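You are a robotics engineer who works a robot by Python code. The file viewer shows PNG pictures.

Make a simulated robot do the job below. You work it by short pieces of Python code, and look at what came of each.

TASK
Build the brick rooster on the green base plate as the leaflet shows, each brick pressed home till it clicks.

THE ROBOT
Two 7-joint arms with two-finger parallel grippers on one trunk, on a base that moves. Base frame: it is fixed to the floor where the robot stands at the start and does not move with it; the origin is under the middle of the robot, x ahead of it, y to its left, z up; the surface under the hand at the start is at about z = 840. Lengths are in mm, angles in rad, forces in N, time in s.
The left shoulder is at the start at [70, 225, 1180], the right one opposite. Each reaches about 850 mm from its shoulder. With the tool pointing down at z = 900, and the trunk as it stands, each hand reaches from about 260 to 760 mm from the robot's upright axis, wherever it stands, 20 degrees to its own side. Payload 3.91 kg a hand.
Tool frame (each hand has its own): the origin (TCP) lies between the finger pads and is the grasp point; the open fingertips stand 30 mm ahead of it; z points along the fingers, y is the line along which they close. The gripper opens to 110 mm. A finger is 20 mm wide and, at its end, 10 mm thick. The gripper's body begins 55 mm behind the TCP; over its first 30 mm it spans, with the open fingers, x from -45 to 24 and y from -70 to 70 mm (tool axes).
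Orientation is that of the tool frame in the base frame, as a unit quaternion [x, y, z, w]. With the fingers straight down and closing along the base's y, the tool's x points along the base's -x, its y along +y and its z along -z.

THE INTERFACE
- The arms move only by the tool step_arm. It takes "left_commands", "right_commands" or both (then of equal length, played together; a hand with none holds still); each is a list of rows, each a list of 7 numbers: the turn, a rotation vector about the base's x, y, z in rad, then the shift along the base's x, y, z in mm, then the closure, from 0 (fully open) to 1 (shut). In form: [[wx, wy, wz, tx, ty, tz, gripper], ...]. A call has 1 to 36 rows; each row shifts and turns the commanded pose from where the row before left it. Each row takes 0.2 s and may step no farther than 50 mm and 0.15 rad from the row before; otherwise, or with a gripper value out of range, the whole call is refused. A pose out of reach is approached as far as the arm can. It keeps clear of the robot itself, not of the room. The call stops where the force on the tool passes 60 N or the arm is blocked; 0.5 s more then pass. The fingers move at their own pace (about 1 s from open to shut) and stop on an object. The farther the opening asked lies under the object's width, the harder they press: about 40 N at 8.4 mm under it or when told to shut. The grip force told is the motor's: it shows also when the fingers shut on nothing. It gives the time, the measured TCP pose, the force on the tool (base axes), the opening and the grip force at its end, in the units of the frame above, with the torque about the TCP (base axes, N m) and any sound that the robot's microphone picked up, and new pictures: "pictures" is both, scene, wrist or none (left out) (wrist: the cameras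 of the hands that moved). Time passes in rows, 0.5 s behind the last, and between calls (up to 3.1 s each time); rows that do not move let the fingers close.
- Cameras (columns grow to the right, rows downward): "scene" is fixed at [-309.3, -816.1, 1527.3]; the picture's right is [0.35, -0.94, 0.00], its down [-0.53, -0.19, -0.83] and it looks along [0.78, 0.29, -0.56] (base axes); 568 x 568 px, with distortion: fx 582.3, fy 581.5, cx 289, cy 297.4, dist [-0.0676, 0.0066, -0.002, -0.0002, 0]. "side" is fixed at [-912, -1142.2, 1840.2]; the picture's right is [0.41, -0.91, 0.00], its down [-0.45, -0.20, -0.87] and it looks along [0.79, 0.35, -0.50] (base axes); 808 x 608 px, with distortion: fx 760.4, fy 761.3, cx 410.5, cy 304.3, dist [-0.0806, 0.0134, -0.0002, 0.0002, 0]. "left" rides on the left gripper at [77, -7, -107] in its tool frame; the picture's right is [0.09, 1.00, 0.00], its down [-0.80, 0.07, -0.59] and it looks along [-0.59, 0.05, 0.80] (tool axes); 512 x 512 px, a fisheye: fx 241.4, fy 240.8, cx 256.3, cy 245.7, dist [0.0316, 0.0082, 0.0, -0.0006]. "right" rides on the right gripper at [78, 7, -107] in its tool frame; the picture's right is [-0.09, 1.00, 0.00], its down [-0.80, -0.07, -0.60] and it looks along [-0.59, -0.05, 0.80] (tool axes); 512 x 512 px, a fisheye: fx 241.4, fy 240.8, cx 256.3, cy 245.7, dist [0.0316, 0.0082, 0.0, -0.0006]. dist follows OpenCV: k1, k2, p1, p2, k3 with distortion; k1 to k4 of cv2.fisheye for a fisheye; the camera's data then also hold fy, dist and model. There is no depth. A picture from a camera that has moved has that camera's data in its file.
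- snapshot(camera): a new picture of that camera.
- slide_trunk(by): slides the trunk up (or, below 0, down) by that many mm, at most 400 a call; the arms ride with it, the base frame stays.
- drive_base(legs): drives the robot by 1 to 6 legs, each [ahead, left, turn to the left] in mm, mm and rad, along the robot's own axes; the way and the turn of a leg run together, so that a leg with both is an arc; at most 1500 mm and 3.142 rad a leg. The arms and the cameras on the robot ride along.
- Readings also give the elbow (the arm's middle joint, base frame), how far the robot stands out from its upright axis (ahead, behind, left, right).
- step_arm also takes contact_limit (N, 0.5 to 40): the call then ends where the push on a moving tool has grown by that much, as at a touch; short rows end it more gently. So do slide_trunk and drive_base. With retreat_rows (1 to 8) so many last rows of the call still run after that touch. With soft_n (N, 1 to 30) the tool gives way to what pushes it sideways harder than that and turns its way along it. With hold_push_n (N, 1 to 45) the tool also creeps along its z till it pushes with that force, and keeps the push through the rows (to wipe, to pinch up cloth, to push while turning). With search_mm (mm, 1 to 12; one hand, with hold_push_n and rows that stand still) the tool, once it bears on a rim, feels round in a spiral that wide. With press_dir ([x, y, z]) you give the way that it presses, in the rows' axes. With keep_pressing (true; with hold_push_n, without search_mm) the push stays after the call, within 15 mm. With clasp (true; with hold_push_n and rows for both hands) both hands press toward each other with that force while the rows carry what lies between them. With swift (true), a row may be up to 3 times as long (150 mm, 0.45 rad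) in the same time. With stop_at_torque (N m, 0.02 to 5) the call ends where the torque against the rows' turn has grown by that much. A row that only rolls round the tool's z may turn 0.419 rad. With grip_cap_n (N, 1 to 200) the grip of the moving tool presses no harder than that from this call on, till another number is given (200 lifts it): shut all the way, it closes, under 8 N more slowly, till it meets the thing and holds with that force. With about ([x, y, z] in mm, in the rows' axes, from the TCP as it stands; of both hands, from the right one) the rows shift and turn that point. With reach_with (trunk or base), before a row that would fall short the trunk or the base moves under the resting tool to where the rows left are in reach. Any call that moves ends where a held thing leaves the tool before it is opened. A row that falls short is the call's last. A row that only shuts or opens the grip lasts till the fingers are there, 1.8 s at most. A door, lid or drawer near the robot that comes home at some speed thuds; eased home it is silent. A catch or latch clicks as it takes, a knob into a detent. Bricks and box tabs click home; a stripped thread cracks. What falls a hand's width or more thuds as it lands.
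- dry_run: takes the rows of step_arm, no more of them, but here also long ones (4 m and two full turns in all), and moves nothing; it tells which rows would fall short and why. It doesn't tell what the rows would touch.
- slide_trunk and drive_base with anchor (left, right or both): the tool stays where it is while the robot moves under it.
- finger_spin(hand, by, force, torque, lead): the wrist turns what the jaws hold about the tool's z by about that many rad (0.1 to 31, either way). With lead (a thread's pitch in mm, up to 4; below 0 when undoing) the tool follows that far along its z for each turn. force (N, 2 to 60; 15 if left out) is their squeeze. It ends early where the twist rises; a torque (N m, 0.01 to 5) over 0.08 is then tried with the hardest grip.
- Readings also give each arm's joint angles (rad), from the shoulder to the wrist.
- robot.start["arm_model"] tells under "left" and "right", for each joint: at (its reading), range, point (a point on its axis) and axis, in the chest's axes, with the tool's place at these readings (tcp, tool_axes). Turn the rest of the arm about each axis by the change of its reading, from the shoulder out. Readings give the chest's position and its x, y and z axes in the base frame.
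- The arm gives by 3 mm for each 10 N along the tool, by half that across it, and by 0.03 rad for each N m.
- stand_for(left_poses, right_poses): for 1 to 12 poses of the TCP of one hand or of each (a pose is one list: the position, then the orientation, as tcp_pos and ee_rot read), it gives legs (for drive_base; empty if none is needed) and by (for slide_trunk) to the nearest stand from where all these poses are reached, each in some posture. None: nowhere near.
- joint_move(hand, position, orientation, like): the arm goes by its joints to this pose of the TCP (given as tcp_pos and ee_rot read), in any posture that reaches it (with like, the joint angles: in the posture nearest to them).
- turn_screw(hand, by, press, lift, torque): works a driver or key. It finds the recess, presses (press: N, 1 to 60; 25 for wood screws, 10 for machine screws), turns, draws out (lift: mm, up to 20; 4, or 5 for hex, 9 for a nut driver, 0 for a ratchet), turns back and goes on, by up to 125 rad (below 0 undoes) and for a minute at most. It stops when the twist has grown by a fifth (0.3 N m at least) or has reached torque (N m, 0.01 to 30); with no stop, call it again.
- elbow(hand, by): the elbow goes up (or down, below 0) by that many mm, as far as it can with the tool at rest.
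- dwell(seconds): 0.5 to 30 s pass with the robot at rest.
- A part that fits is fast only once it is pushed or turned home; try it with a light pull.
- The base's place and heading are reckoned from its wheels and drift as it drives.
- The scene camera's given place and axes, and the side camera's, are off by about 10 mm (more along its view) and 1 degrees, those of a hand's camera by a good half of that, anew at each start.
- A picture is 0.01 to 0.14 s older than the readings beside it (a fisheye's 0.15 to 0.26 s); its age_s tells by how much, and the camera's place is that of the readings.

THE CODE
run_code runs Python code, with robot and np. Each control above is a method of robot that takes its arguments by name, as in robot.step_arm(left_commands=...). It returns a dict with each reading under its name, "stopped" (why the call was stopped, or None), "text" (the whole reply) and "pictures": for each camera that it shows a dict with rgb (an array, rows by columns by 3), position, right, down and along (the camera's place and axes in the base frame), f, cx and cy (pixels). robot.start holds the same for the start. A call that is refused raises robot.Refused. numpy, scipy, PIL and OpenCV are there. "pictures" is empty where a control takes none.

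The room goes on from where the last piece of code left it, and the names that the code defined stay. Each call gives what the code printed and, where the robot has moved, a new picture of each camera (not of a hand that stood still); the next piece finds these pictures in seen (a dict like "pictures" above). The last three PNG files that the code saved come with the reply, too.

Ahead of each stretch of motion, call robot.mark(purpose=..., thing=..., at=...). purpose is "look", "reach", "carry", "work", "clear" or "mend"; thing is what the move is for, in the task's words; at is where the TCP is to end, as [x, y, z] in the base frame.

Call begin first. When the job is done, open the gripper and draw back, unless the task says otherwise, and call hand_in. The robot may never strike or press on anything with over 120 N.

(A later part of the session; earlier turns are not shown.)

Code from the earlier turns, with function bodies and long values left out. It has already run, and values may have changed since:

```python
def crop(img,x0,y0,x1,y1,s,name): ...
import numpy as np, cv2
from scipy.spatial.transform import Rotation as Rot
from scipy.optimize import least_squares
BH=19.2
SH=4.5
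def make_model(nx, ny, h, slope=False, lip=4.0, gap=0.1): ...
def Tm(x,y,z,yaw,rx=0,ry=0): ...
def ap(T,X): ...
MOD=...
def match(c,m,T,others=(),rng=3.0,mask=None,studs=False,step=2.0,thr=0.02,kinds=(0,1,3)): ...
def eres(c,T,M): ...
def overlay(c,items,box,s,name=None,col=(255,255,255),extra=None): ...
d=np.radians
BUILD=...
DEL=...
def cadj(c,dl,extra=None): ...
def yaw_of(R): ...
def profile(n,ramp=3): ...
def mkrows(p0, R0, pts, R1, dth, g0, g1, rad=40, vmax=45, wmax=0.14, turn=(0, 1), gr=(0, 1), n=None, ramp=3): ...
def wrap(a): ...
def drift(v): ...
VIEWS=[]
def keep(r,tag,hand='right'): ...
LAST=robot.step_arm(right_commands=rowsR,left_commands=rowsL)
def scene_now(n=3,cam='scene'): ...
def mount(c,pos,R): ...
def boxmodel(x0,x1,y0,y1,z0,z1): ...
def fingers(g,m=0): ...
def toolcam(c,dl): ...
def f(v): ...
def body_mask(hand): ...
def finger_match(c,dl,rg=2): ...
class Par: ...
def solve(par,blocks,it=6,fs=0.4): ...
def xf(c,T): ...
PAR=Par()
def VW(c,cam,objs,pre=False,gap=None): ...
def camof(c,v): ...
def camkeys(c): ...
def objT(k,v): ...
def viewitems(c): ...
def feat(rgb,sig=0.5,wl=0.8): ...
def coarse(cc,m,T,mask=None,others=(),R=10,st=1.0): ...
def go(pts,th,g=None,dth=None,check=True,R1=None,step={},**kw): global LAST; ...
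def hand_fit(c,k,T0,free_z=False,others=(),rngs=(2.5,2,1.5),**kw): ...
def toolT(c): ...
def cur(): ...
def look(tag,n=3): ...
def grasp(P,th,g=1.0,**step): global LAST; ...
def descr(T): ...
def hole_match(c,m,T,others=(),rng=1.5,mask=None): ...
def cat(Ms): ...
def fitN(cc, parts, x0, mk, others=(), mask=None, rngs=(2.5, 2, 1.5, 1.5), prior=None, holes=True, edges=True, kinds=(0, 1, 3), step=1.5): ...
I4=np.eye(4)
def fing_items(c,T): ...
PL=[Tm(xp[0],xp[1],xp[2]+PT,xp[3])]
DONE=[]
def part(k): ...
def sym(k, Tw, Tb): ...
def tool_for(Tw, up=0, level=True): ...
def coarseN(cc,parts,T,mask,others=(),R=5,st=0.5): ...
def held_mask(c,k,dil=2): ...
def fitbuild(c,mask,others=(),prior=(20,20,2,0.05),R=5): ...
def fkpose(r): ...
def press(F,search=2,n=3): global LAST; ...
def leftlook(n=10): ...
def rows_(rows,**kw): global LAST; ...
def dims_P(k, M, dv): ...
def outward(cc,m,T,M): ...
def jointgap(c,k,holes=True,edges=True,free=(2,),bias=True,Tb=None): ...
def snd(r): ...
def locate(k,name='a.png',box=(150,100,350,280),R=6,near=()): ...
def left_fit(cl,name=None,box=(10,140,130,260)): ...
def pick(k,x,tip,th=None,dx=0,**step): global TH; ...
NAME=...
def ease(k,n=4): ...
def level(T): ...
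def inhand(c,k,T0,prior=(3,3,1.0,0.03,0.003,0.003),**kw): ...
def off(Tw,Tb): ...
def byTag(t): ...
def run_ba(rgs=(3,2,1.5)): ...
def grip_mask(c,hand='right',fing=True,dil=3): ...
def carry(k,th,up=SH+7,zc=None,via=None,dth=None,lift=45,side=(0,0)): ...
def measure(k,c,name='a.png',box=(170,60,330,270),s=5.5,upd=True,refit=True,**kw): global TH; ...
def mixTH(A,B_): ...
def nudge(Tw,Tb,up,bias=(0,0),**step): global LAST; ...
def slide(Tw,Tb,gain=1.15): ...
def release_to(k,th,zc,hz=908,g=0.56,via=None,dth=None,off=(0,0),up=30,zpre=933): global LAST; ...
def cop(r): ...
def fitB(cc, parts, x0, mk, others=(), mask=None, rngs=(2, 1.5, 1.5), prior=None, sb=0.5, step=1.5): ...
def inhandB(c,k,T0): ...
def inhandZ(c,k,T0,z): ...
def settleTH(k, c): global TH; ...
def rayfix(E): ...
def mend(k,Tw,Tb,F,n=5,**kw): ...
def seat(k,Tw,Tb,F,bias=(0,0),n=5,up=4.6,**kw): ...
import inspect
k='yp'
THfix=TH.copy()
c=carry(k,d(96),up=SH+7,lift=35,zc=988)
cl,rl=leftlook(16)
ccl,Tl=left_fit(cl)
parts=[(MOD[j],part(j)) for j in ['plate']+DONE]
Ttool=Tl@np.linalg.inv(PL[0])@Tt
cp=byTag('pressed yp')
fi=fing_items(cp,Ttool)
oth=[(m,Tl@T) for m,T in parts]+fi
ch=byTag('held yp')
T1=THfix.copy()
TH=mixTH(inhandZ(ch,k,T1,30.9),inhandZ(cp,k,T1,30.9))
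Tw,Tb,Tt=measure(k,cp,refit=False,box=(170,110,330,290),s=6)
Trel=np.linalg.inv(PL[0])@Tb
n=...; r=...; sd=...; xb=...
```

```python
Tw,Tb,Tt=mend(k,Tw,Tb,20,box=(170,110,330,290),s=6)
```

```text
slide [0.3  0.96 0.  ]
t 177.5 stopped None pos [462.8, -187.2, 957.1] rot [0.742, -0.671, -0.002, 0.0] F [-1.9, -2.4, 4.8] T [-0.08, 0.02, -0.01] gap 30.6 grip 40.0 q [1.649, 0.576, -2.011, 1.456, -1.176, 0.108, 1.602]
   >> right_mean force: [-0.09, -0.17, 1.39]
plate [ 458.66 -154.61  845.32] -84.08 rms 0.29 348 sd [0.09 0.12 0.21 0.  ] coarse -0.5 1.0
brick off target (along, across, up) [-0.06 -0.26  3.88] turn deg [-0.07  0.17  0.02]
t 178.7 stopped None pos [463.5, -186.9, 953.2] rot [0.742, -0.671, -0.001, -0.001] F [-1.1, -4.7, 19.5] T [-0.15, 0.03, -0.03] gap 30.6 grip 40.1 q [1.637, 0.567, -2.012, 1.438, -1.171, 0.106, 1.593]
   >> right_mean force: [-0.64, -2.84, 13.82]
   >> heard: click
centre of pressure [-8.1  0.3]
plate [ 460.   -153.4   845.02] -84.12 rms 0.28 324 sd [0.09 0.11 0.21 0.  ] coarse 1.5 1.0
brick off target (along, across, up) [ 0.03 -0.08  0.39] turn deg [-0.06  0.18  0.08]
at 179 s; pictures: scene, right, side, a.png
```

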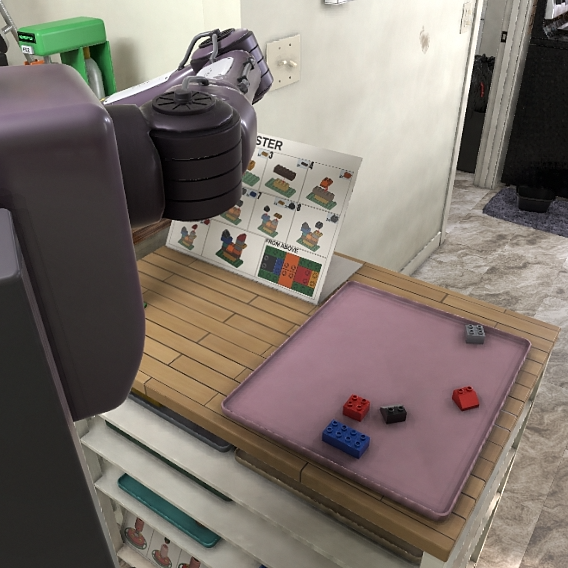

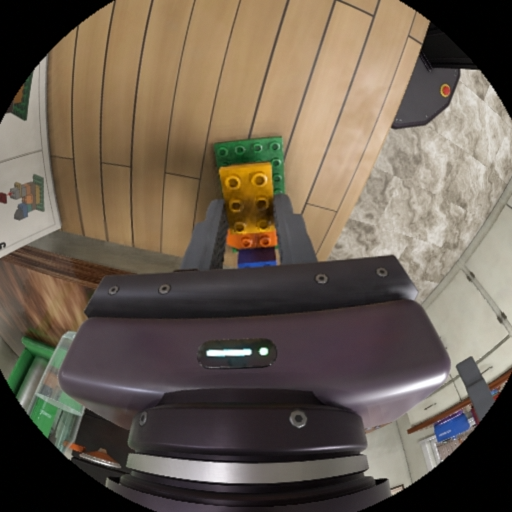

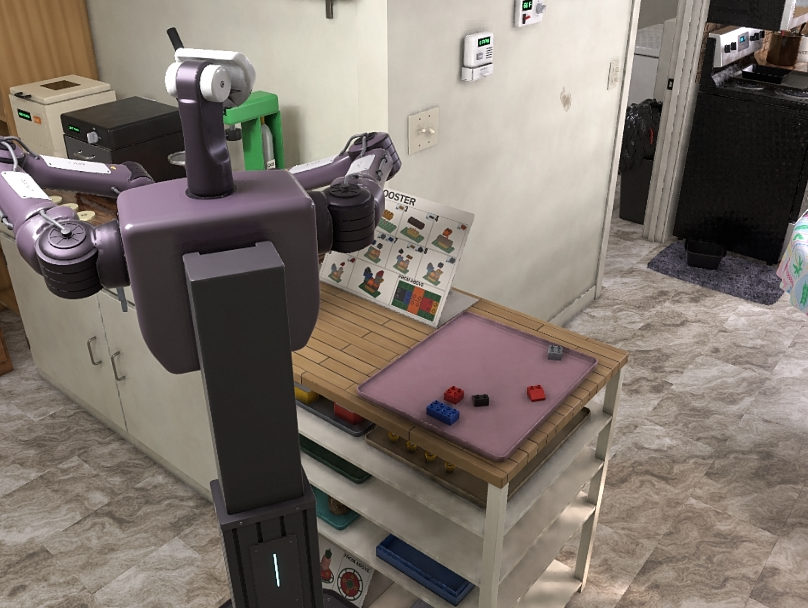

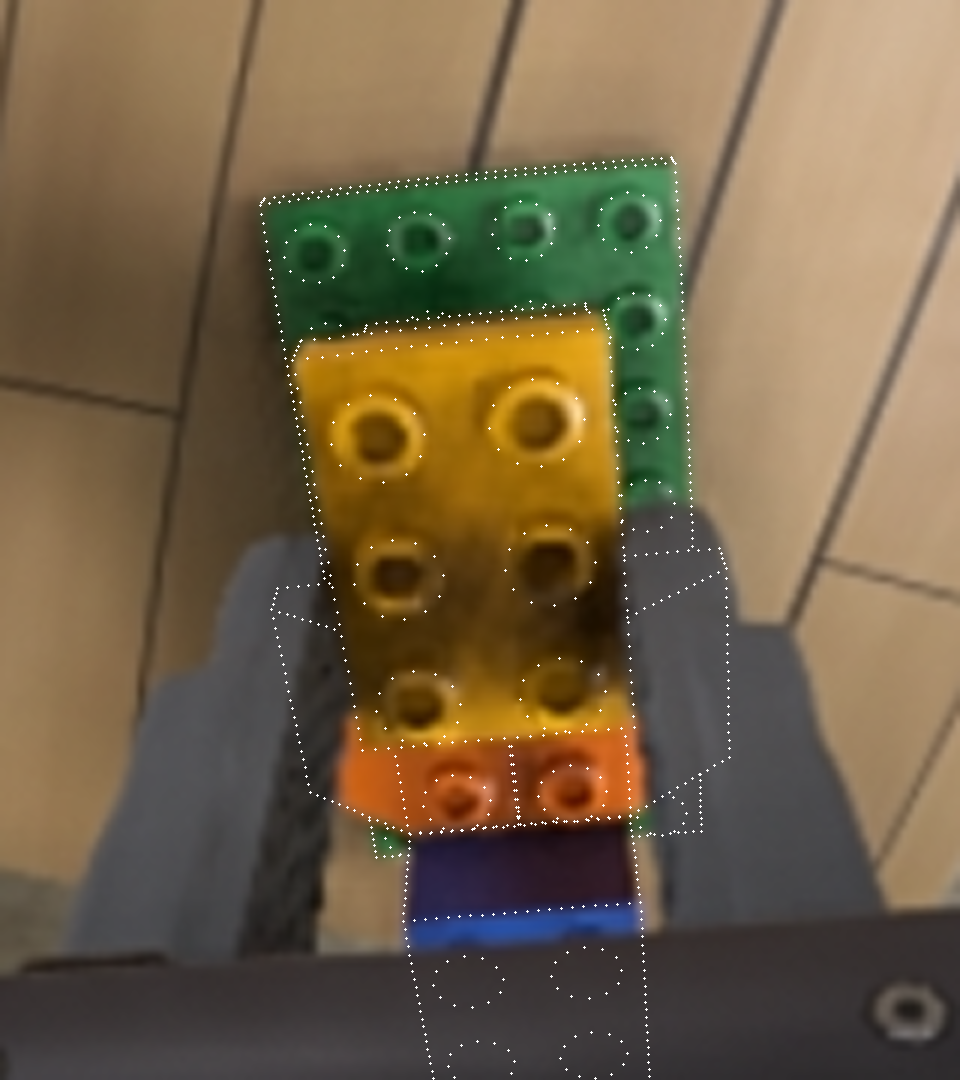

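```python
DONE.append('yp'); ease('yp',3)
k='blk'; v=PAR.v[k]; th=v[2]+np.pi
robot.mark(purpose='reach',thing=NAME[k],at=[float(v[0]),float(v[1]),882.0])
release_to(k,th,988,g=0.575,off=(0,1),up=24)
c,x=locate(k,box=(150,90,350,280),near=('r22',))
```

```text
t 179.8 stopped None pos [463.3, -186.9, 953.3] rot [0.742, -0.67, -0.002, 0.0] F [-0.3, 0.7, -0.2] T [-0.01, 0.01, 0.02] gap 30.6 grip 39.8 q [1.641, 0.576, -2.007, 1.456, -1.176, 0.101, 1.599]
   >> right_mean force: [-0.36, -1.92, 5.33]
21 rows; err [-0.1 -2.  -1.8]
t 185.2 stopped None pos [371.8, -744.1, 906.2] rot [0.962, 0.275, -0.004, -0.003] F [1.0, -0.1, 0.0] T [0.0, -0.03, 0.01] gap 46.8 grip 0.0 q [1.185, 2.358, -2.091, 2.096, -0.747, -0.11, -1.703]
blk [ 370.4  -744.16  842.22] 32.65 rms 0.2 150 sd [0.25 0.13 0.52 0.01] vs expected [-1.5 -1.  -2.8] tool [ 371.4 -745.2  906.3]
at 185 s; pictures: scene, right, side, a.png
```

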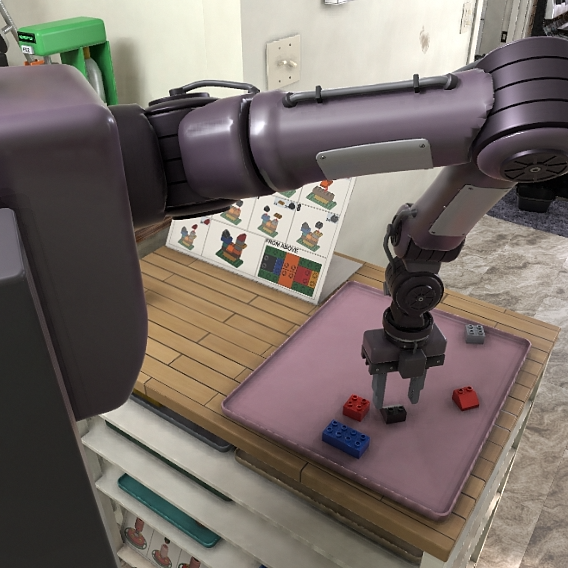

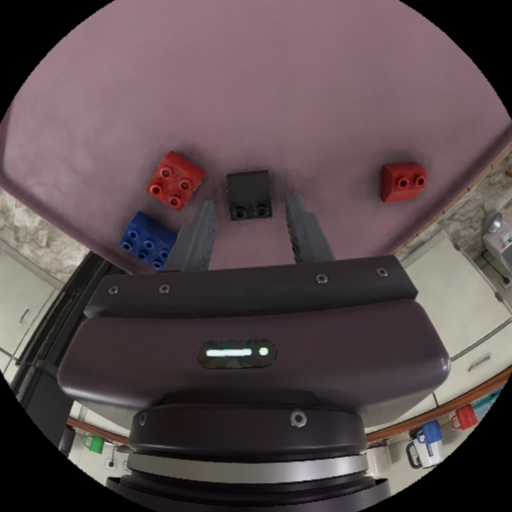

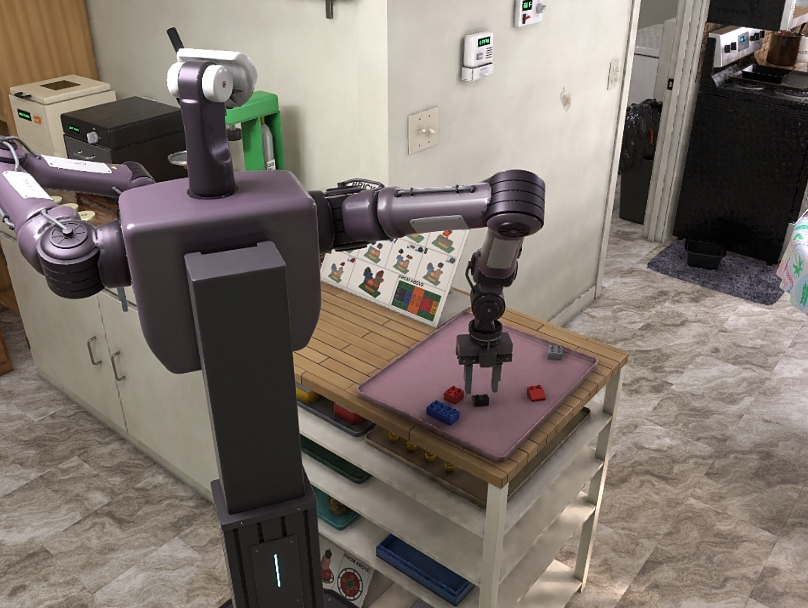

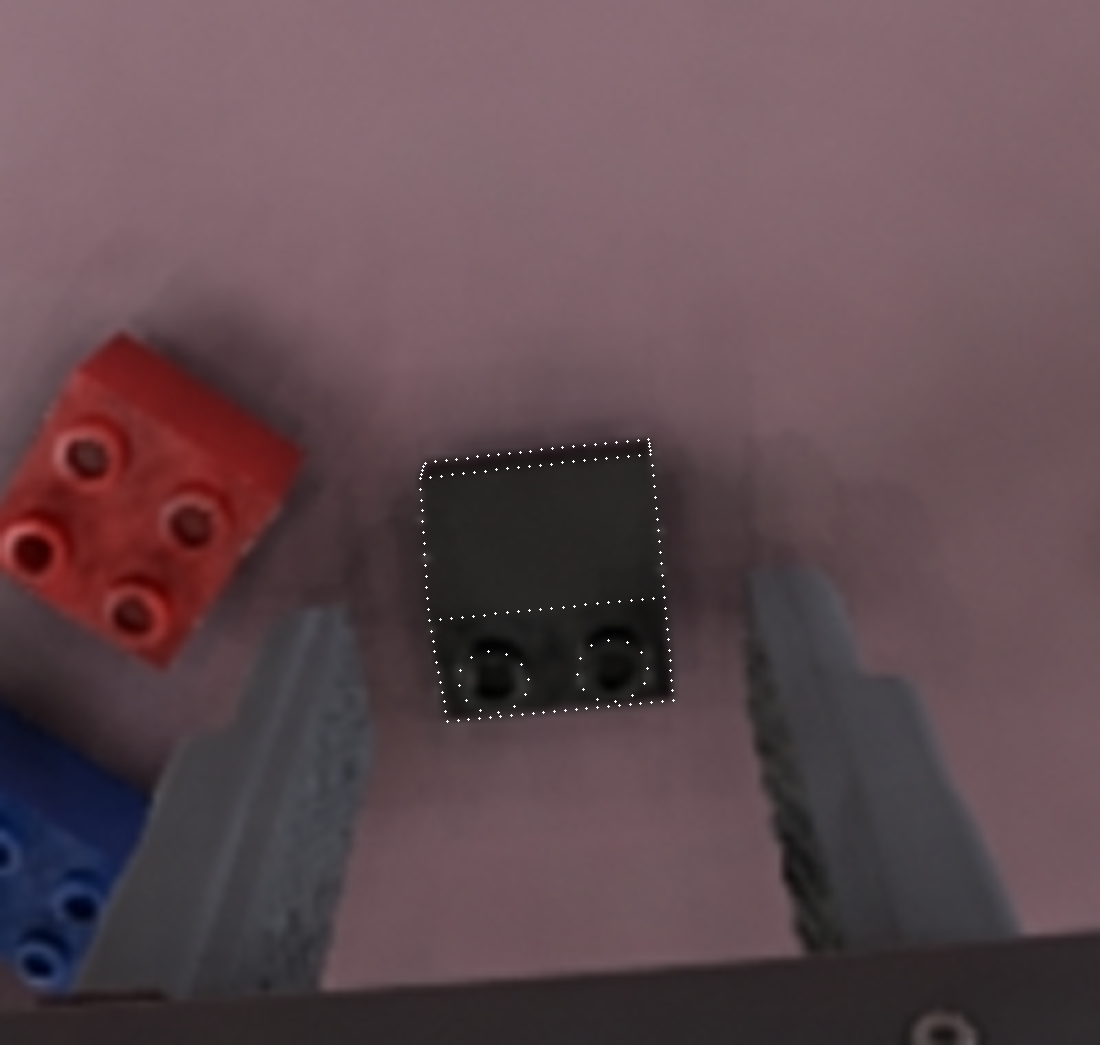

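```python
x[2]=845.0
c=pick(k,x,6.0,dx=-1); THfix=TH.copy()
assert 28<LAST['right_finger_gap']<33
tc=toolcam(c,DEL['right']); overlay(tc,[(MOD[k],TH)]+fing_items(c,I4),(170,140,330,280),6,'b.png')
c=carry(k,d(96),up=SH+7,lift=35,zc=998)
settleTH(k,c); Tw,Tb,Tt=measure(k,c,refit=False,box=(170,60,330,270),s=5.5)
```

```text
t 187.4 stopped None pos [370.7, -743.0, 882.1] rot [0.959, 0.282, 0.001, 0.004] F [-0.4, 1.2, -0.4] T [-0.02, 0.01, -0.01] gap 30.2 grip 40.0 q [1.21, 2.297, -2.185, 2.063, -0.665, -0.159, -1.721]
expected pos [-0.37  0.91 37.04]  turn(deg; about tool-forward, tool-y, up) [-0.45 -0.01 -0.19]
held pos [ 0.26 -0.07 39.74]  turn(deg; about tool-forward, tool-y, up) [-0.    0.05  0.12] 0.23 147
20 rows; err [-2.4  2.1  0.3] yaw err 0.41
t 192.0 stopped None pos [452.6, -103.3, 973.4] rot [0.744, -0.668, 0.004, 0.0] F [-0.6, -0.9, 0.5] T [0.04, 0.01, -0.02] gap 30.2 grip 39.9 q [1.646, 0.29, -1.995, 1.127, -1.234, 0.225, 1.569]
kin 37.47 vision 39.74 39.6 at grasp pos [ 1.22  0.06 37.86]  turn(deg; about tool-forward, tool-y, up) [0.   0.   0.16] | now pos [ 1.2   0.01 37.86]  turn(deg; about tool-forward, tool-y, up) [0.   0.   0.05]
plate [ 460.2  -153.81  844.82] -84.14 rms 0.27 753 sd [0.03 0.03 0.15 0.  ] coarse 0.5 -0.5
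brick off target (along, across, up) [-2.61 -0.75 13.66] turn deg [ 0.35 -0.23  0.28]
at 192 s; pictures: scene, right, side, b.png, a.png
```

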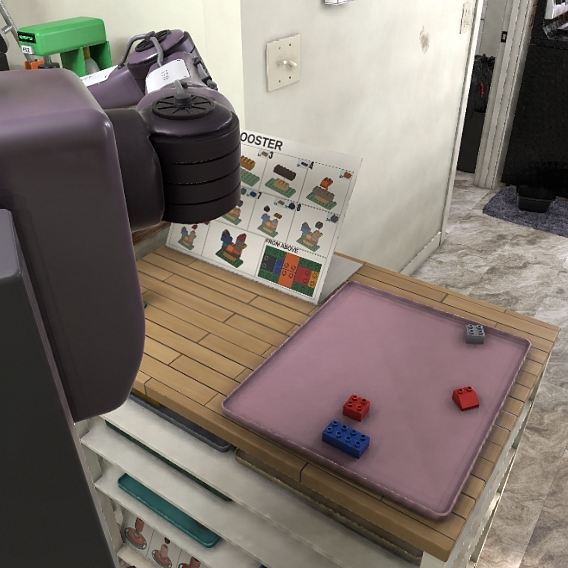

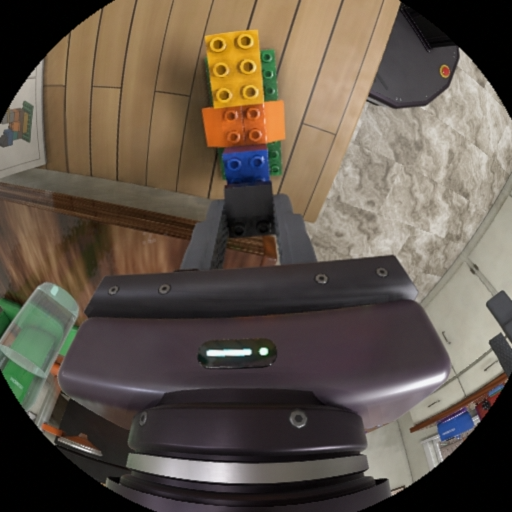

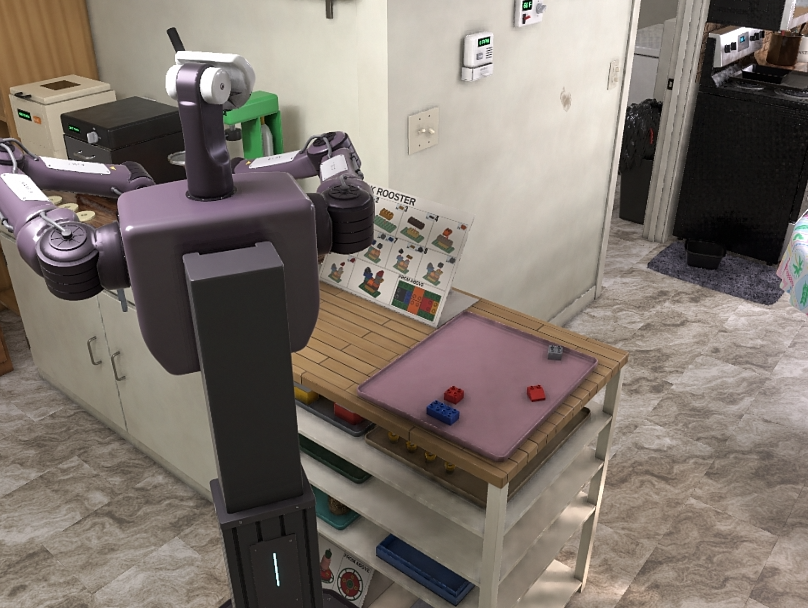

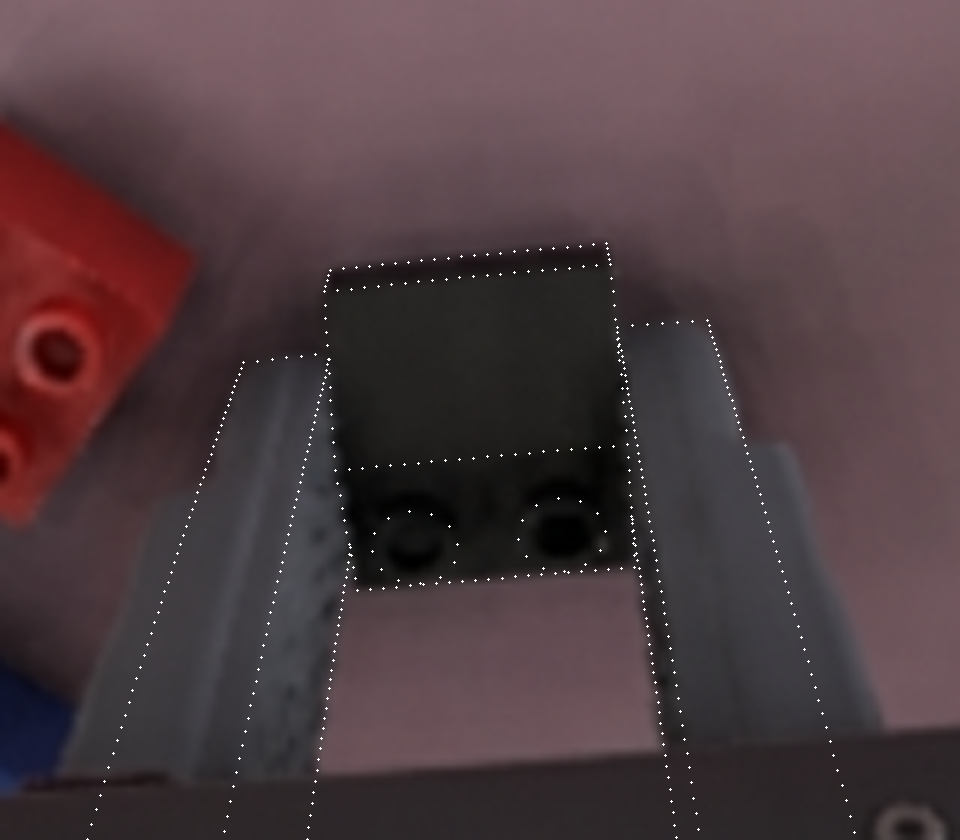

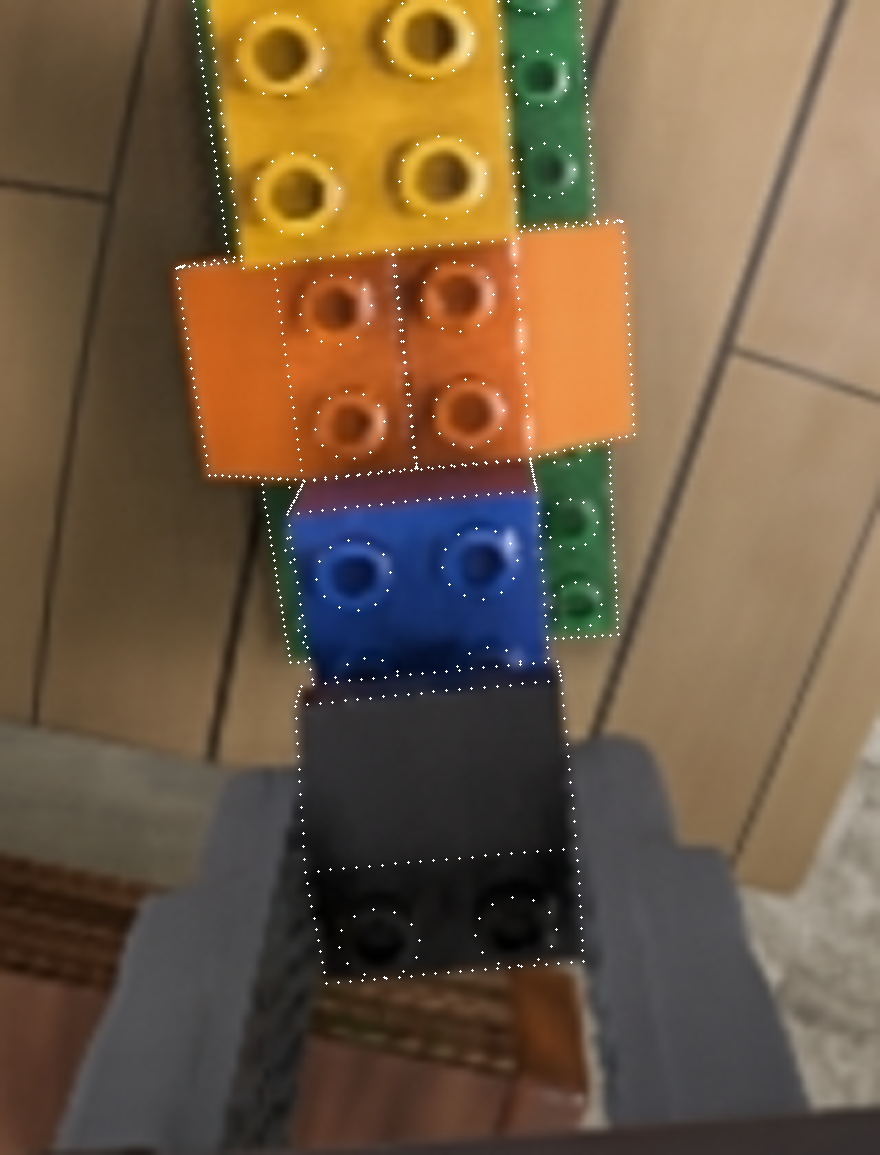

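```python
Tw,Tb,Tt=seat(k,Tw,Tb,20,bias=(-0.2,-0.1),box=(170,60,330,270),s=5)
```

```text
nudge [ 0.9  -2.33 -9.06] [ 0.    0.   -0.28]
t 193.8 stopped None pos [457.9, -107.9, 963.1] rot [0.741, -0.672, 0.004, -0.001] F [-0.1, 0.0, -0.5] T [0.0, 0.0, 0.01] gap 30.2 grip 40.0 q [1.628, 0.3, -1.998, 1.124, -1.222, 0.215, 1.567]
plate [ 460.2  -155.07  844.86] -84.15 rms 0.29 735 sd [0.03 0.03 0.14 0.  ] coarse 0.0 -1.0
brick off target (along, across, up) [0.82 1.69 4.54] turn deg [ 0.29 -0.43 -0.21]
touch [-1.79  0.89]
t 195.1 stopped None pos [456.0, -105.8, 962.8] rot [0.74, -0.672, 0.004, -0.001] F [1.1, -1.0, 2.0] T [-0.02, 0.01, 0.0] gap 30.2 grip 39.7 q [1.627, 0.293, -1.995, 1.121, -1.223, 0.213, 1.571]
   >> right_mean force: [0.9, -0.72, 3.33]
plate [ 458.98 -153.85  844.13] -84.08 rms 0.28 736 sd [0.03 0.03 0.14 0.  ] coarse -1.0 1.0
brick off target (along, across, up) [0.97 1.03 4.17] turn deg [ 0.27 -0.35 -0.26]
touch [-1.12  0.83]
t 196.1 stopped None pos [453.0, -105.1, 963.7] rot [0.741, -0.672, 0.004, -0.001] F [0.3, -0.1, 4.7] T [-0.01, 0.05, -0.03] gap 30.2 grip 39.9 q [1.623, 0.291, -1.995, 1.121, -1.222, 0.211, 1.573]
   >> right_mean force: [0.24, -0.22, 2.19]
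plate [ 458.3  -154.21  844.7 ] -84.4 rms 0.28 723 sd [0.03 0.03 0.14 0.  ] coarse -0.5 -0.5
brick off target (along, across, up) [-0.43 -0.    3.38] turn deg [ 0.27 -0.37  0.12]
t 197.3 stopped None pos [454.9, -104.4, 960.1] rot [0.74, -0.672, 0.005, 0.001] F [0.5, -1.2, 20.9] T [-0.24, 0.11, 0.01] gap 30.2 grip 39.7 q [1.613, 0.278, -1.998, 1.093, -1.22, 0.215, 1.56]
   >> right_mean force: [0.61, -0.99, 13.79]
centre of pressure [ 7.5 -7. ]
plate [ 458.46 -155.29  844.16] -84.51 rms 0.34 753 sd [0.03 0.03 0.14 0.  ] coarse 0.0 -1.0
brick off target (along, across, up) [-0.6   0.06 -0.08] turn deg [ 0.37 -0.46  0.14]
at 197 s; pictures: scene, right, side, a.png
```

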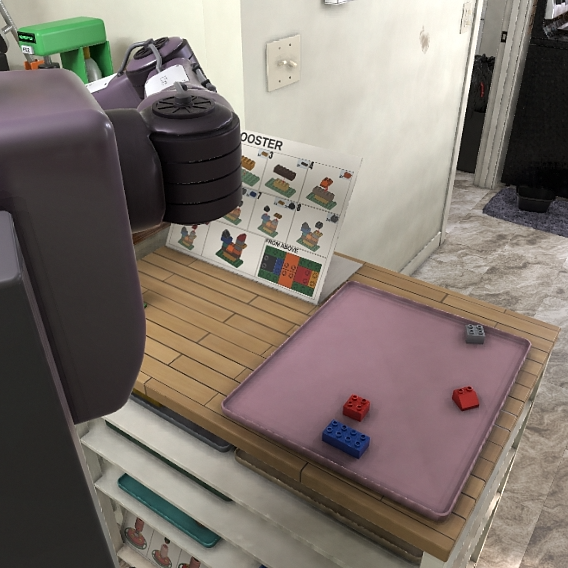

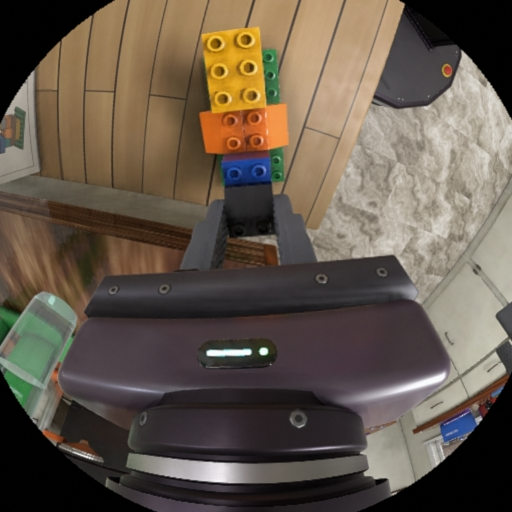

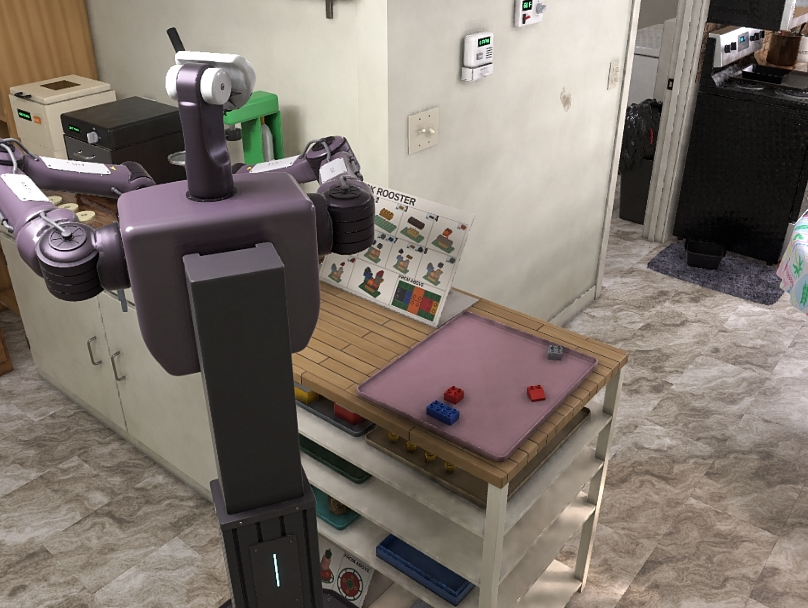

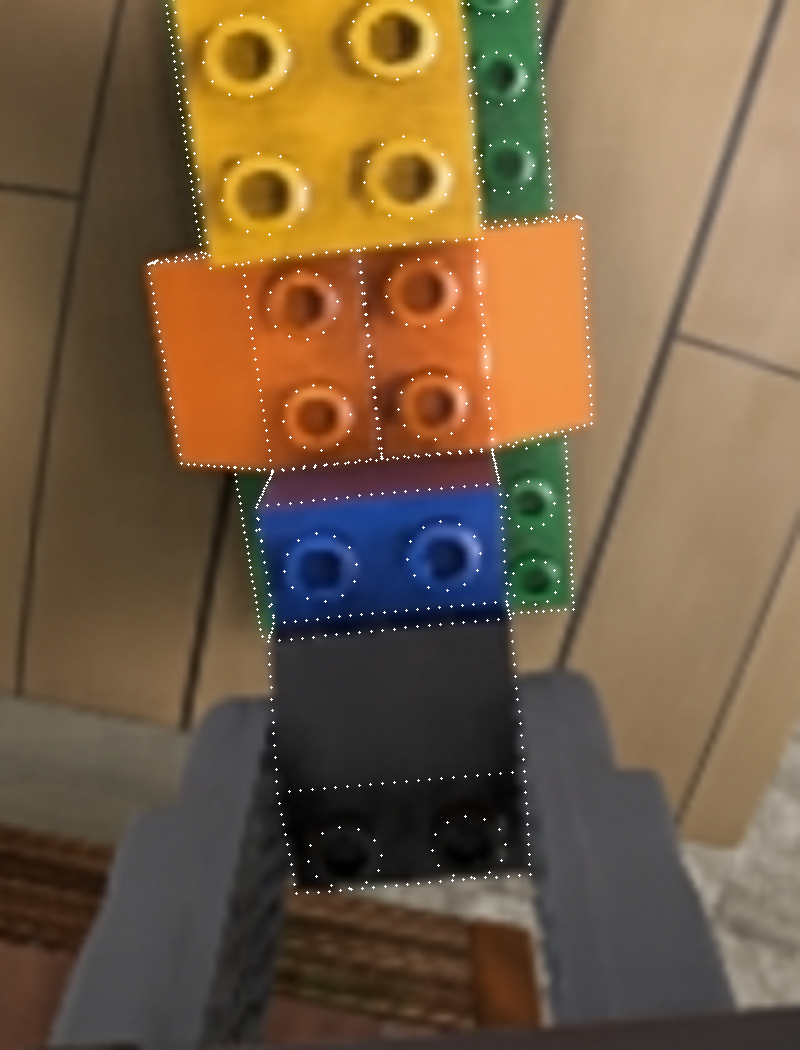

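```python
cp=byTag('pressed blk'); print(LAST['text'])
for tag in ('low blk','slid blk','pressed blk'):
    v=byTag(tag); cc=cadj(v,DEL['right']); parts=[(MOD[j],part(j)) for j in ['plate']+DONE]; Tb_=toolT(v)@TH
    x6,r,n,sd,M=fitN(cc,parts,np.zeros(6),lambda u:PL[0]@Tm(*u),[(MOD[k],Tb_)],held_mask(v,k),rngs=(2.5,2,1.5,1.5),prior=(20,20,20,0.1,0.1,0.1))
    Tp=PL[0]@Tm(*x6); Er=np.linalg.inv(Tp@part(k))@Tb_
    print(tag,x6[:3].round(2),np.degrees(x6[3:]).round(2),r,'| rel',Er[:3,3].round(2),np.degrees(Rot.from_matrix(Er[:3,:3]).as_rotvec()).round(2), '| in hand',descr(inhand(v,k,TH)[0]))
cl,rl=leftlook(16); ccl,Tl=left_fit(cl)
Trel=part(k); Ttool=Tl@np.linalg.inv(PL[0])@Tt; fi=fing_items(cp,Ttool)
overlay(ccl,[(m,Tl@T) for m,T in parts]+[(MOD[k],Tl@Trel)]+fi,(0,160,130,290),8,'a.png')
crop(cl['rgb'],0,160,130,290,8,'b.png')
```

```text
t: 197.3
left_tcp_pos: [196.0, -19.5, 1029.9]
left_ee_rot: [-0.395, 0.918, 0.001, 0.001]
left_ft_force: [0.5, -0.6, -0.8]
left_mean force: [-0.18, -0.21, 0.02]
left_ft_torque: [-0.01, -0.01, 0.02]
left_finger_gap: 109.9
left_grasp_force: 0.1
left_joint angles: [1.93, 0.473, -2.094, 1.782, -1.161, 0.237, 2.843]
left_elbow: [-69.0, 34.3, 1400.0]
right_tcp_pos: [454.9, -104.4, 960.1]
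right_ee_rot: [0.74, -0.672, 0.005, 0.001]
right_ft_force: [0.5, -1.2, 20.9]
right_mean force: [0.61, -0.99, 13.79]
right_ft_torque: [-0.24, 0.11, 0.01]
right_finger_gap: 30.2
right_grasp_force: 39.7
right_joint angles: [1.613, 0.278, -1.998, 1.093, -1.22, 0.215, 1.56]
right_elbow: [417.1, -376.3, 1316.3]
right joints allow a turn about the tool's z of: [1.571, -4.887]
trunk travel left (down, up): [-808.0, 132.0]
robot x, y, heading: [-41.3, -445.4, 0.816]
stands out: [645.0, 265.0, 421.0, 370.0]
chest position: [-41.5, -439.0, 1313.6]
chest axes: [[0.6875, 0.7261, -0.0024], [-0.7261, 0.6875, -0.0003], [0.0014, 0.002, 1.0]]
low blk [0.26 1.6  0.68] [ 0.2  -0.1  -0.28] 0.4 | rel [0.9  1.56 4.8 ] [ 0.4  -0.15 -0.05] | in hand pos [ 0.58  0.01 39.17]  turn(deg; about tool-forward, tool-y, up) [ 0.02  0.04 -0.25]
slid blk [-0.89 -0.    0.63] [ 0.1   0.05 -0.18] 0.28 | rel [-0.38  0.    3.44] [ 0.21 -0.19  0.13] | in hand pos [ 0.39 -0.12 39.55]  turn(deg; about tool-forward, tool-y, up) [ 0.02  0.02 -0.05]
pressed blk [0.41 0.03 0.15] [-0.05  0.02 -0.36] 0.32 | rel [-0.53  0.02  0.08] [ 0.35 -0.1   0.19] | in hand pos [ 0.28 -0.14 39.77]  turn(deg; about tool-forward, tool-y, up) [ 0.01  0.01 -0.12]
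left view: plate [ 465.2 -158.4] -84.1 0.34 1081
at 197 s; pictures: a.png, b.png
```

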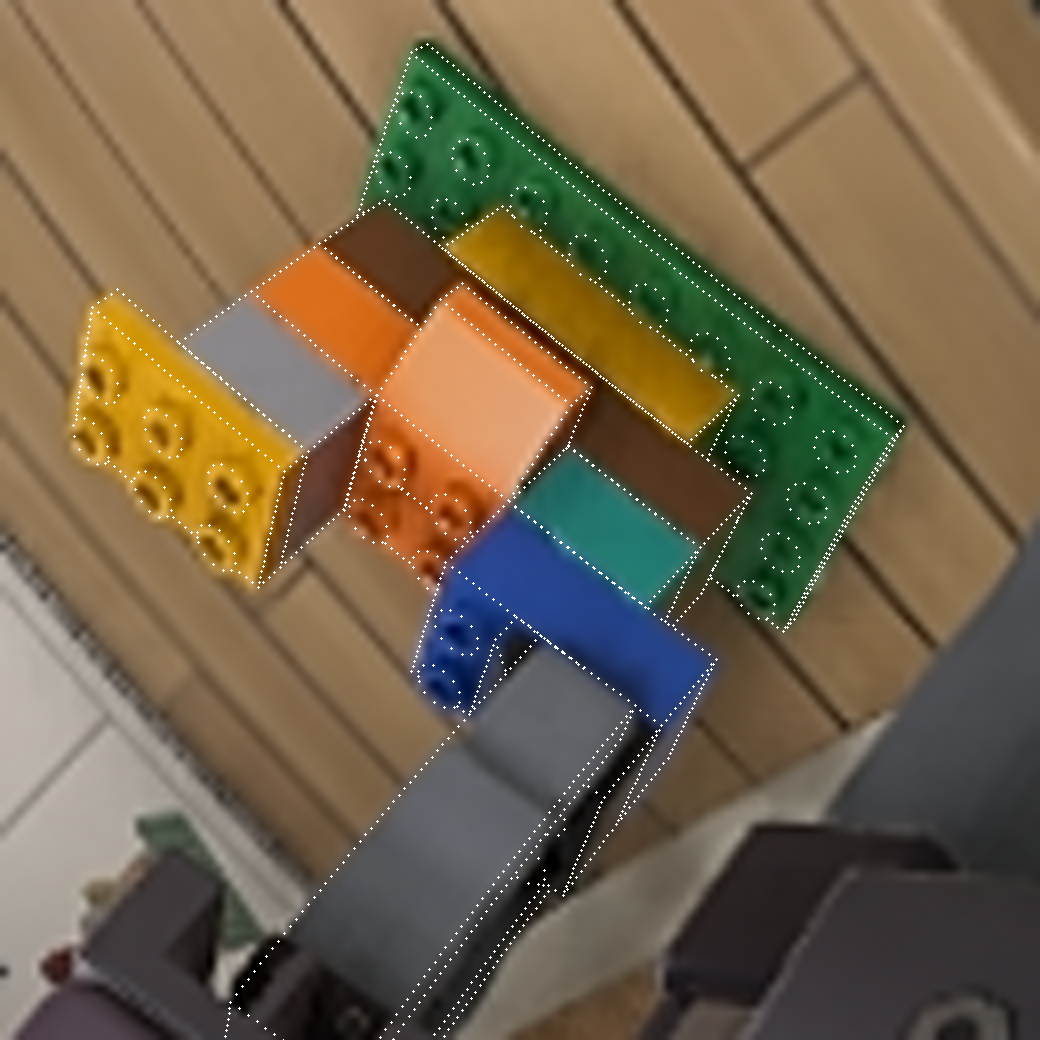

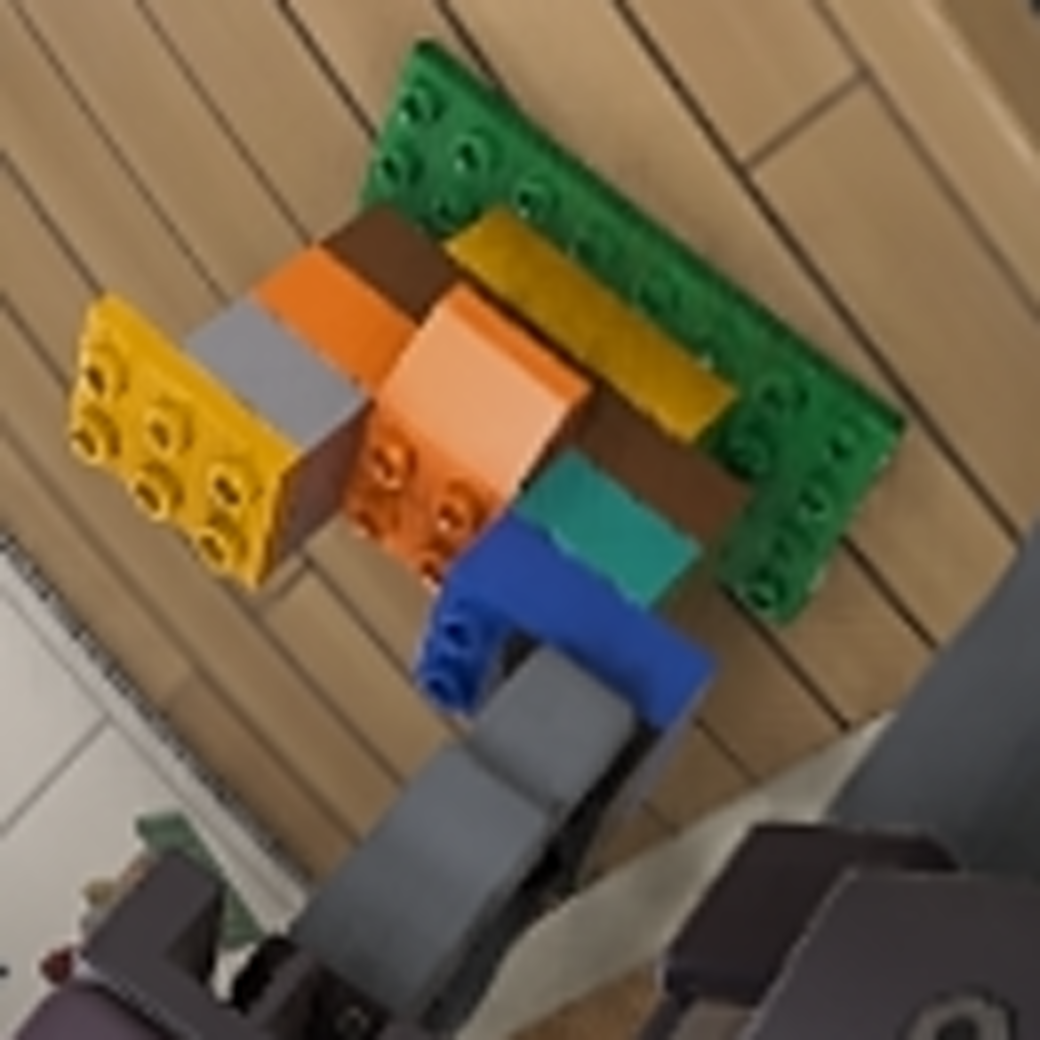

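```python
groups={'plate':['plate'],'os':['osA','osB'],'yp':['yp'],'b23':['b23']}
for v in [b for b in VIEWS if b['tag'] in ('over blk','low blk','slid blk','pressed blk')]:
    cc=cadj(v,DEL['right']); parts=[(MOD[j],part(j)) for j in ['plate']+DONE]; Tb_=toolT(v)@TH; mk_=held_mask(v,k)
    g,dx,dy=coarseN(cc,parts,PL[0],mk_,[(MOD[k],Tb_)],4); T0=Tm(dx,dy,0,0)@PL[0]
    x6,r,n,sd,M=fitN(cc,parts,np.zeros(6),lambda u:T0@Tm(*u),[(MOD[k],Tb_)],mk_,rngs=(2.5,2,1.5,1.5),prior=(20,20,20,0.1,0.1,0.1))
    Tp=T0@Tm(*x6); out=[]
    for gname,js in groups.items():
        oth=[(MOD[k],Tb_)]+[(MOD[j],Tp@part(j)) for j in ['plate']+DONE if j not in js]
        xg,rg,ng,sdg,M=fitN(cc,[(MOD[j],part(j)) for j in js],np.zeros(3),lambda u:Tp@Tm(u[0],u[1],u[2],0),oth,mk_,rngs=(1.5,1.5),prior=(5,5,5))
        out.append('%s %s'%(gname,xg.round(2)))
    print(v['tag'],r,np.degrees(x6[3:]).round(2),' | '.join(out))
```

```text
over blk 0.26 [ 0.38  0.18 -0.18] plate [-0.07 -0.09 -0.81] | os [0.11 0.01 0.73] | yp [-0.    0.01 -0.06] | b23 [ 0.04 -0.06  0.33]
low blk 0.27 [ 0.38  0.22 -0.25] plate [-0.02 -0.12 -0.56] | os [0.05 0.04 0.44] | yp [ 0.01  0.   -0.05] | b23 [-0.09 -0.01 -0.21]
slid blk 0.27 [ 0.45  0.18 -0.11] plate [-0.05 -0.06 -0.39] | os [ 0.14 -0.03  0.82] | yp [ 0.    0.01 -0.1 ] | b23 [-0.14  0.   -0.27]
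slid blk 0.28 [ 0.1   0.05 -0.17] plate [-0.04 -0.12 -0.98] | os [0.15 0.01 1.01] | yp [ 0.    0.01 -0.11] | b23 [ 0.03 -0.02  0.22]
pressed blk 0.32 [-0.05  0.02 -0.36] plate [-0.03 -0.29 -2.56] | os [0.12 0.08 0.79] | yp [ 0.02 -0.   -0.1 ] | b23 [ 0.02 -0.03  0.73]
at 197 s; pictures: none, as the robot has not moved
```

```python
def hinge(ax,az,a):
    R=np.eye(4); R[:3,:3]=Rot.from_rotvec([0,a,0]).as_matrix(); T=Tm(ax,0,az,0); return T@R@np.linalg.inv(T)
def fit_hinge(cc,T0,upper,ax,az,oth0,mask,holes=True,pri=(20,20,20,0.1,0.1,0.1,0.2)):
    names=['plate']+DONE; x=np.zeros(7)
    for rg in (2.5,2,1.5,1.5):
        T=T0@Tm(*x[:6]); P={j:(hinge(ax,az,x[6]) if j in upper else I4)@part(j) for j in names}; Ms=[]
        for j in names:
            oth=list(oth0)+[(MOD[i],T@P[i]) for i in names if i!=j]
            M=cat([match(cc,MOD[j],T@P[j],oth,rg,mask,step=1.0),hole_match(cc,MOD[j],T@P[j],oth,min(rg,2),mask) if holes and rg<=2 else None])
            if M is not None and len(M['P']): M['P']=ap(part(j),M['P']); Ms.append((j in upper,M))
        U=cat([M for u,M in Ms if u]); L=cat([M for u,M in Ms if not u])
        f=lambda v: np.r_[eres(cc,T0@Tm(*v[:6])@hinge(ax,az,v[6]),U),eres(cc,T0@Tm(*v[:6]),L),v/np.array(pri)]
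        s=least_squares(f,x,loss='soft_l1',f_scale=0.3); x=s.x
    sd=np.sqrt(np.diag(np.linalg.pinv(s.jac.T@s.jac)))*0.5
    return 'hinge %.2f +- %.2f deg, rms %.3f, body %s'%(np.degrees(x[6]),np.degrees(sd[6]),np.sqrt(np.mean(s.fun**2)),np.degrees(x[3:6]).round(2))
cases={'y24 on plate':([j for j in DONE],-32,0),'brown on y24':([j for j in DONE if j!='y24'],-32,BH),'teal on brown':(['teal','b23'],-48,2*BH),'b23 on teal':(['b23'],-48,3*BH)}
for nm,(up_,ax,az) in cases.items():
    print(nm,'| left',fit_hinge(ccl,Tl,up_,ax,az,fi+[(MOD[k],Tl@Trel)],grip_mask(cl,'left'),holes=False))
    for v in [b for b in VIEWS if b['tag'] in ('low blk','slid blk','pressed blk')]:
        cc=cadj(v,DEL['right']); parts=[(MOD[j],part(j)) for j in ['plate']+DONE]; Tb_=toolT(v)@TH; mk_=held_mask(v,k)
        g,dx,dy=coarseN(cc,parts,PL[0],mk_,[(MOD[k],Tb_)],4); T0=Tm(dx,dy,0,0)@PL[0]
        print('    ',v['tag'],fit_hinge(cc,T0,up_,ax,az,[(MOD[k],Tb_)],mk_))
```

```text
y24 on plate | left hinge -0.89 +- 0.17 deg, rms 0.232, body [-0.12 -1.04  0.45]
     low blk hinge 0.49 +- 0.56 deg, rms 0.267, body [ 0.38  0.22 -0.71]
     slid blk hinge -5.86 +- 0.39 deg, rms 0.331, body [ 0.27 -0.26  5.5 ]
     slid blk hinge -4.02 +- 0.38 deg, rms 0.321, body [-0.06 -0.27  3.55]
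     pressed blk hinge -3.52 +- 0.37 deg, rms 0.307, body [-0.14 -0.11  2.9 ]
brown on y24 | left hinge -0.58 +- 0.15 deg, rms 0.237, body [-0.22 -1.14  0.1 ]
     low blk hinge 0.21 +- 0.35 deg, rms 0.266, body [ 0.38  0.21 -0.42]
     slid blk hinge 0.02 +- 0.34 deg, rms 0.270, body [ 0.44  0.17 -0.14]
     slid blk hinge -1.70 +- 0.42 deg, rms 0.350, body [-0.03 -0.21  1.14]
     pressed blk hinge -1.59 +- 0.39 deg, rms 0.336, body [-0.13 -0.12  0.84]
teal on brown | left hinge -0.51 +- 0.25 deg, rms 0.248, body [-0.06 -1.44 -0.15]
     low blk hinge -0.04 +- 0.12 deg, rms 0.268, body [ 0.38  0.21 -0.25]
     slid blk hinge -0.06 +- 0.12 deg, rms 0.266, body [ 0.45  0.19 -0.12]
     slid blk hinge -0.03 +- 0.12 deg, rms 0.297, body [ 0.08  0.03 -0.18]
     pressed blk hinge -0.29 +- 0.12 deg, rms 0.340, body [-0.08 -0.04 -0.35]
b23 on teal | left hinge -1.05 +- 0.50 deg, rms 0.248, body [-0.1  -1.42 -0.19]
     low blk hinge -0.41 +- 0.20 deg, rms 0.266, body [ 0.38  0.2  -0.23]
     slid blk hinge -0.44 +- 0.19 deg, rms 0.265, body [ 0.45  0.18 -0.1 ]
     slid blk hinge -0.43 +- 0.20 deg, rms 0.295, body [ 0.09  0.02 -0.16]
     pressed blk hinge -0.87 +- 0.18 deg, rms 0.337, body [-0.08 -0.06 -0.33]
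at 197 s; pictures: none, as the robot has not moved
```

```python
p=cur()[0]; robot.mark(purpose='work',thing=NAME[k],at=[float(p[0]),float(p[1]),float(p[2]-0.5)])
w=PL[0][:3,:3]@[d(-0.45),0,0]; dp=np.cross(w,[0,0,38.0]); print(w,dp)
rows_([[*(w/2),dp[0]/2,dp[1]/2,0,1.0]]*2+[[0,0,0,0,0,0,1.0]]*2,hold_push_n=26)
print('centre of pressure',cop(LAST)); c=look('pressed '+k); Tw,Tb,Tt=measure(k,c,refit=False,box=(170,60,330,270),s=5)
```

```text
[-0.001  0.008  0.   ] [ 0.297  0.029 -0.   ]
t 198.3 stopped None pos [455.1, -104.3, 959.8] rot [0.74, -0.672, 0.002, 0.003] F [-0.5, -2.4, 26.1] T [-0.36, -0.03, 0.03] gap 30.2 grip 40.3 q [1.607, 0.274, -1.998, 1.075, -1.22, 0.229, 1.552]
   >> right_mean force: [0.64, -2.7, 25.87]
   >> heard: click
centre of pressure [9.2 0.9]
plate [ 458.76 -153.99  844.37] -84.51 rms 0.29 732 sd [0.03 0.03 0.13 0.  ] coarse 0.5 1.5
brick off target (along, across, up) [-0.59  0.05 -0.44] turn deg [-0.24 -0.36  0.1 ]
at 198 s; pictures: scene, side, a.png
```

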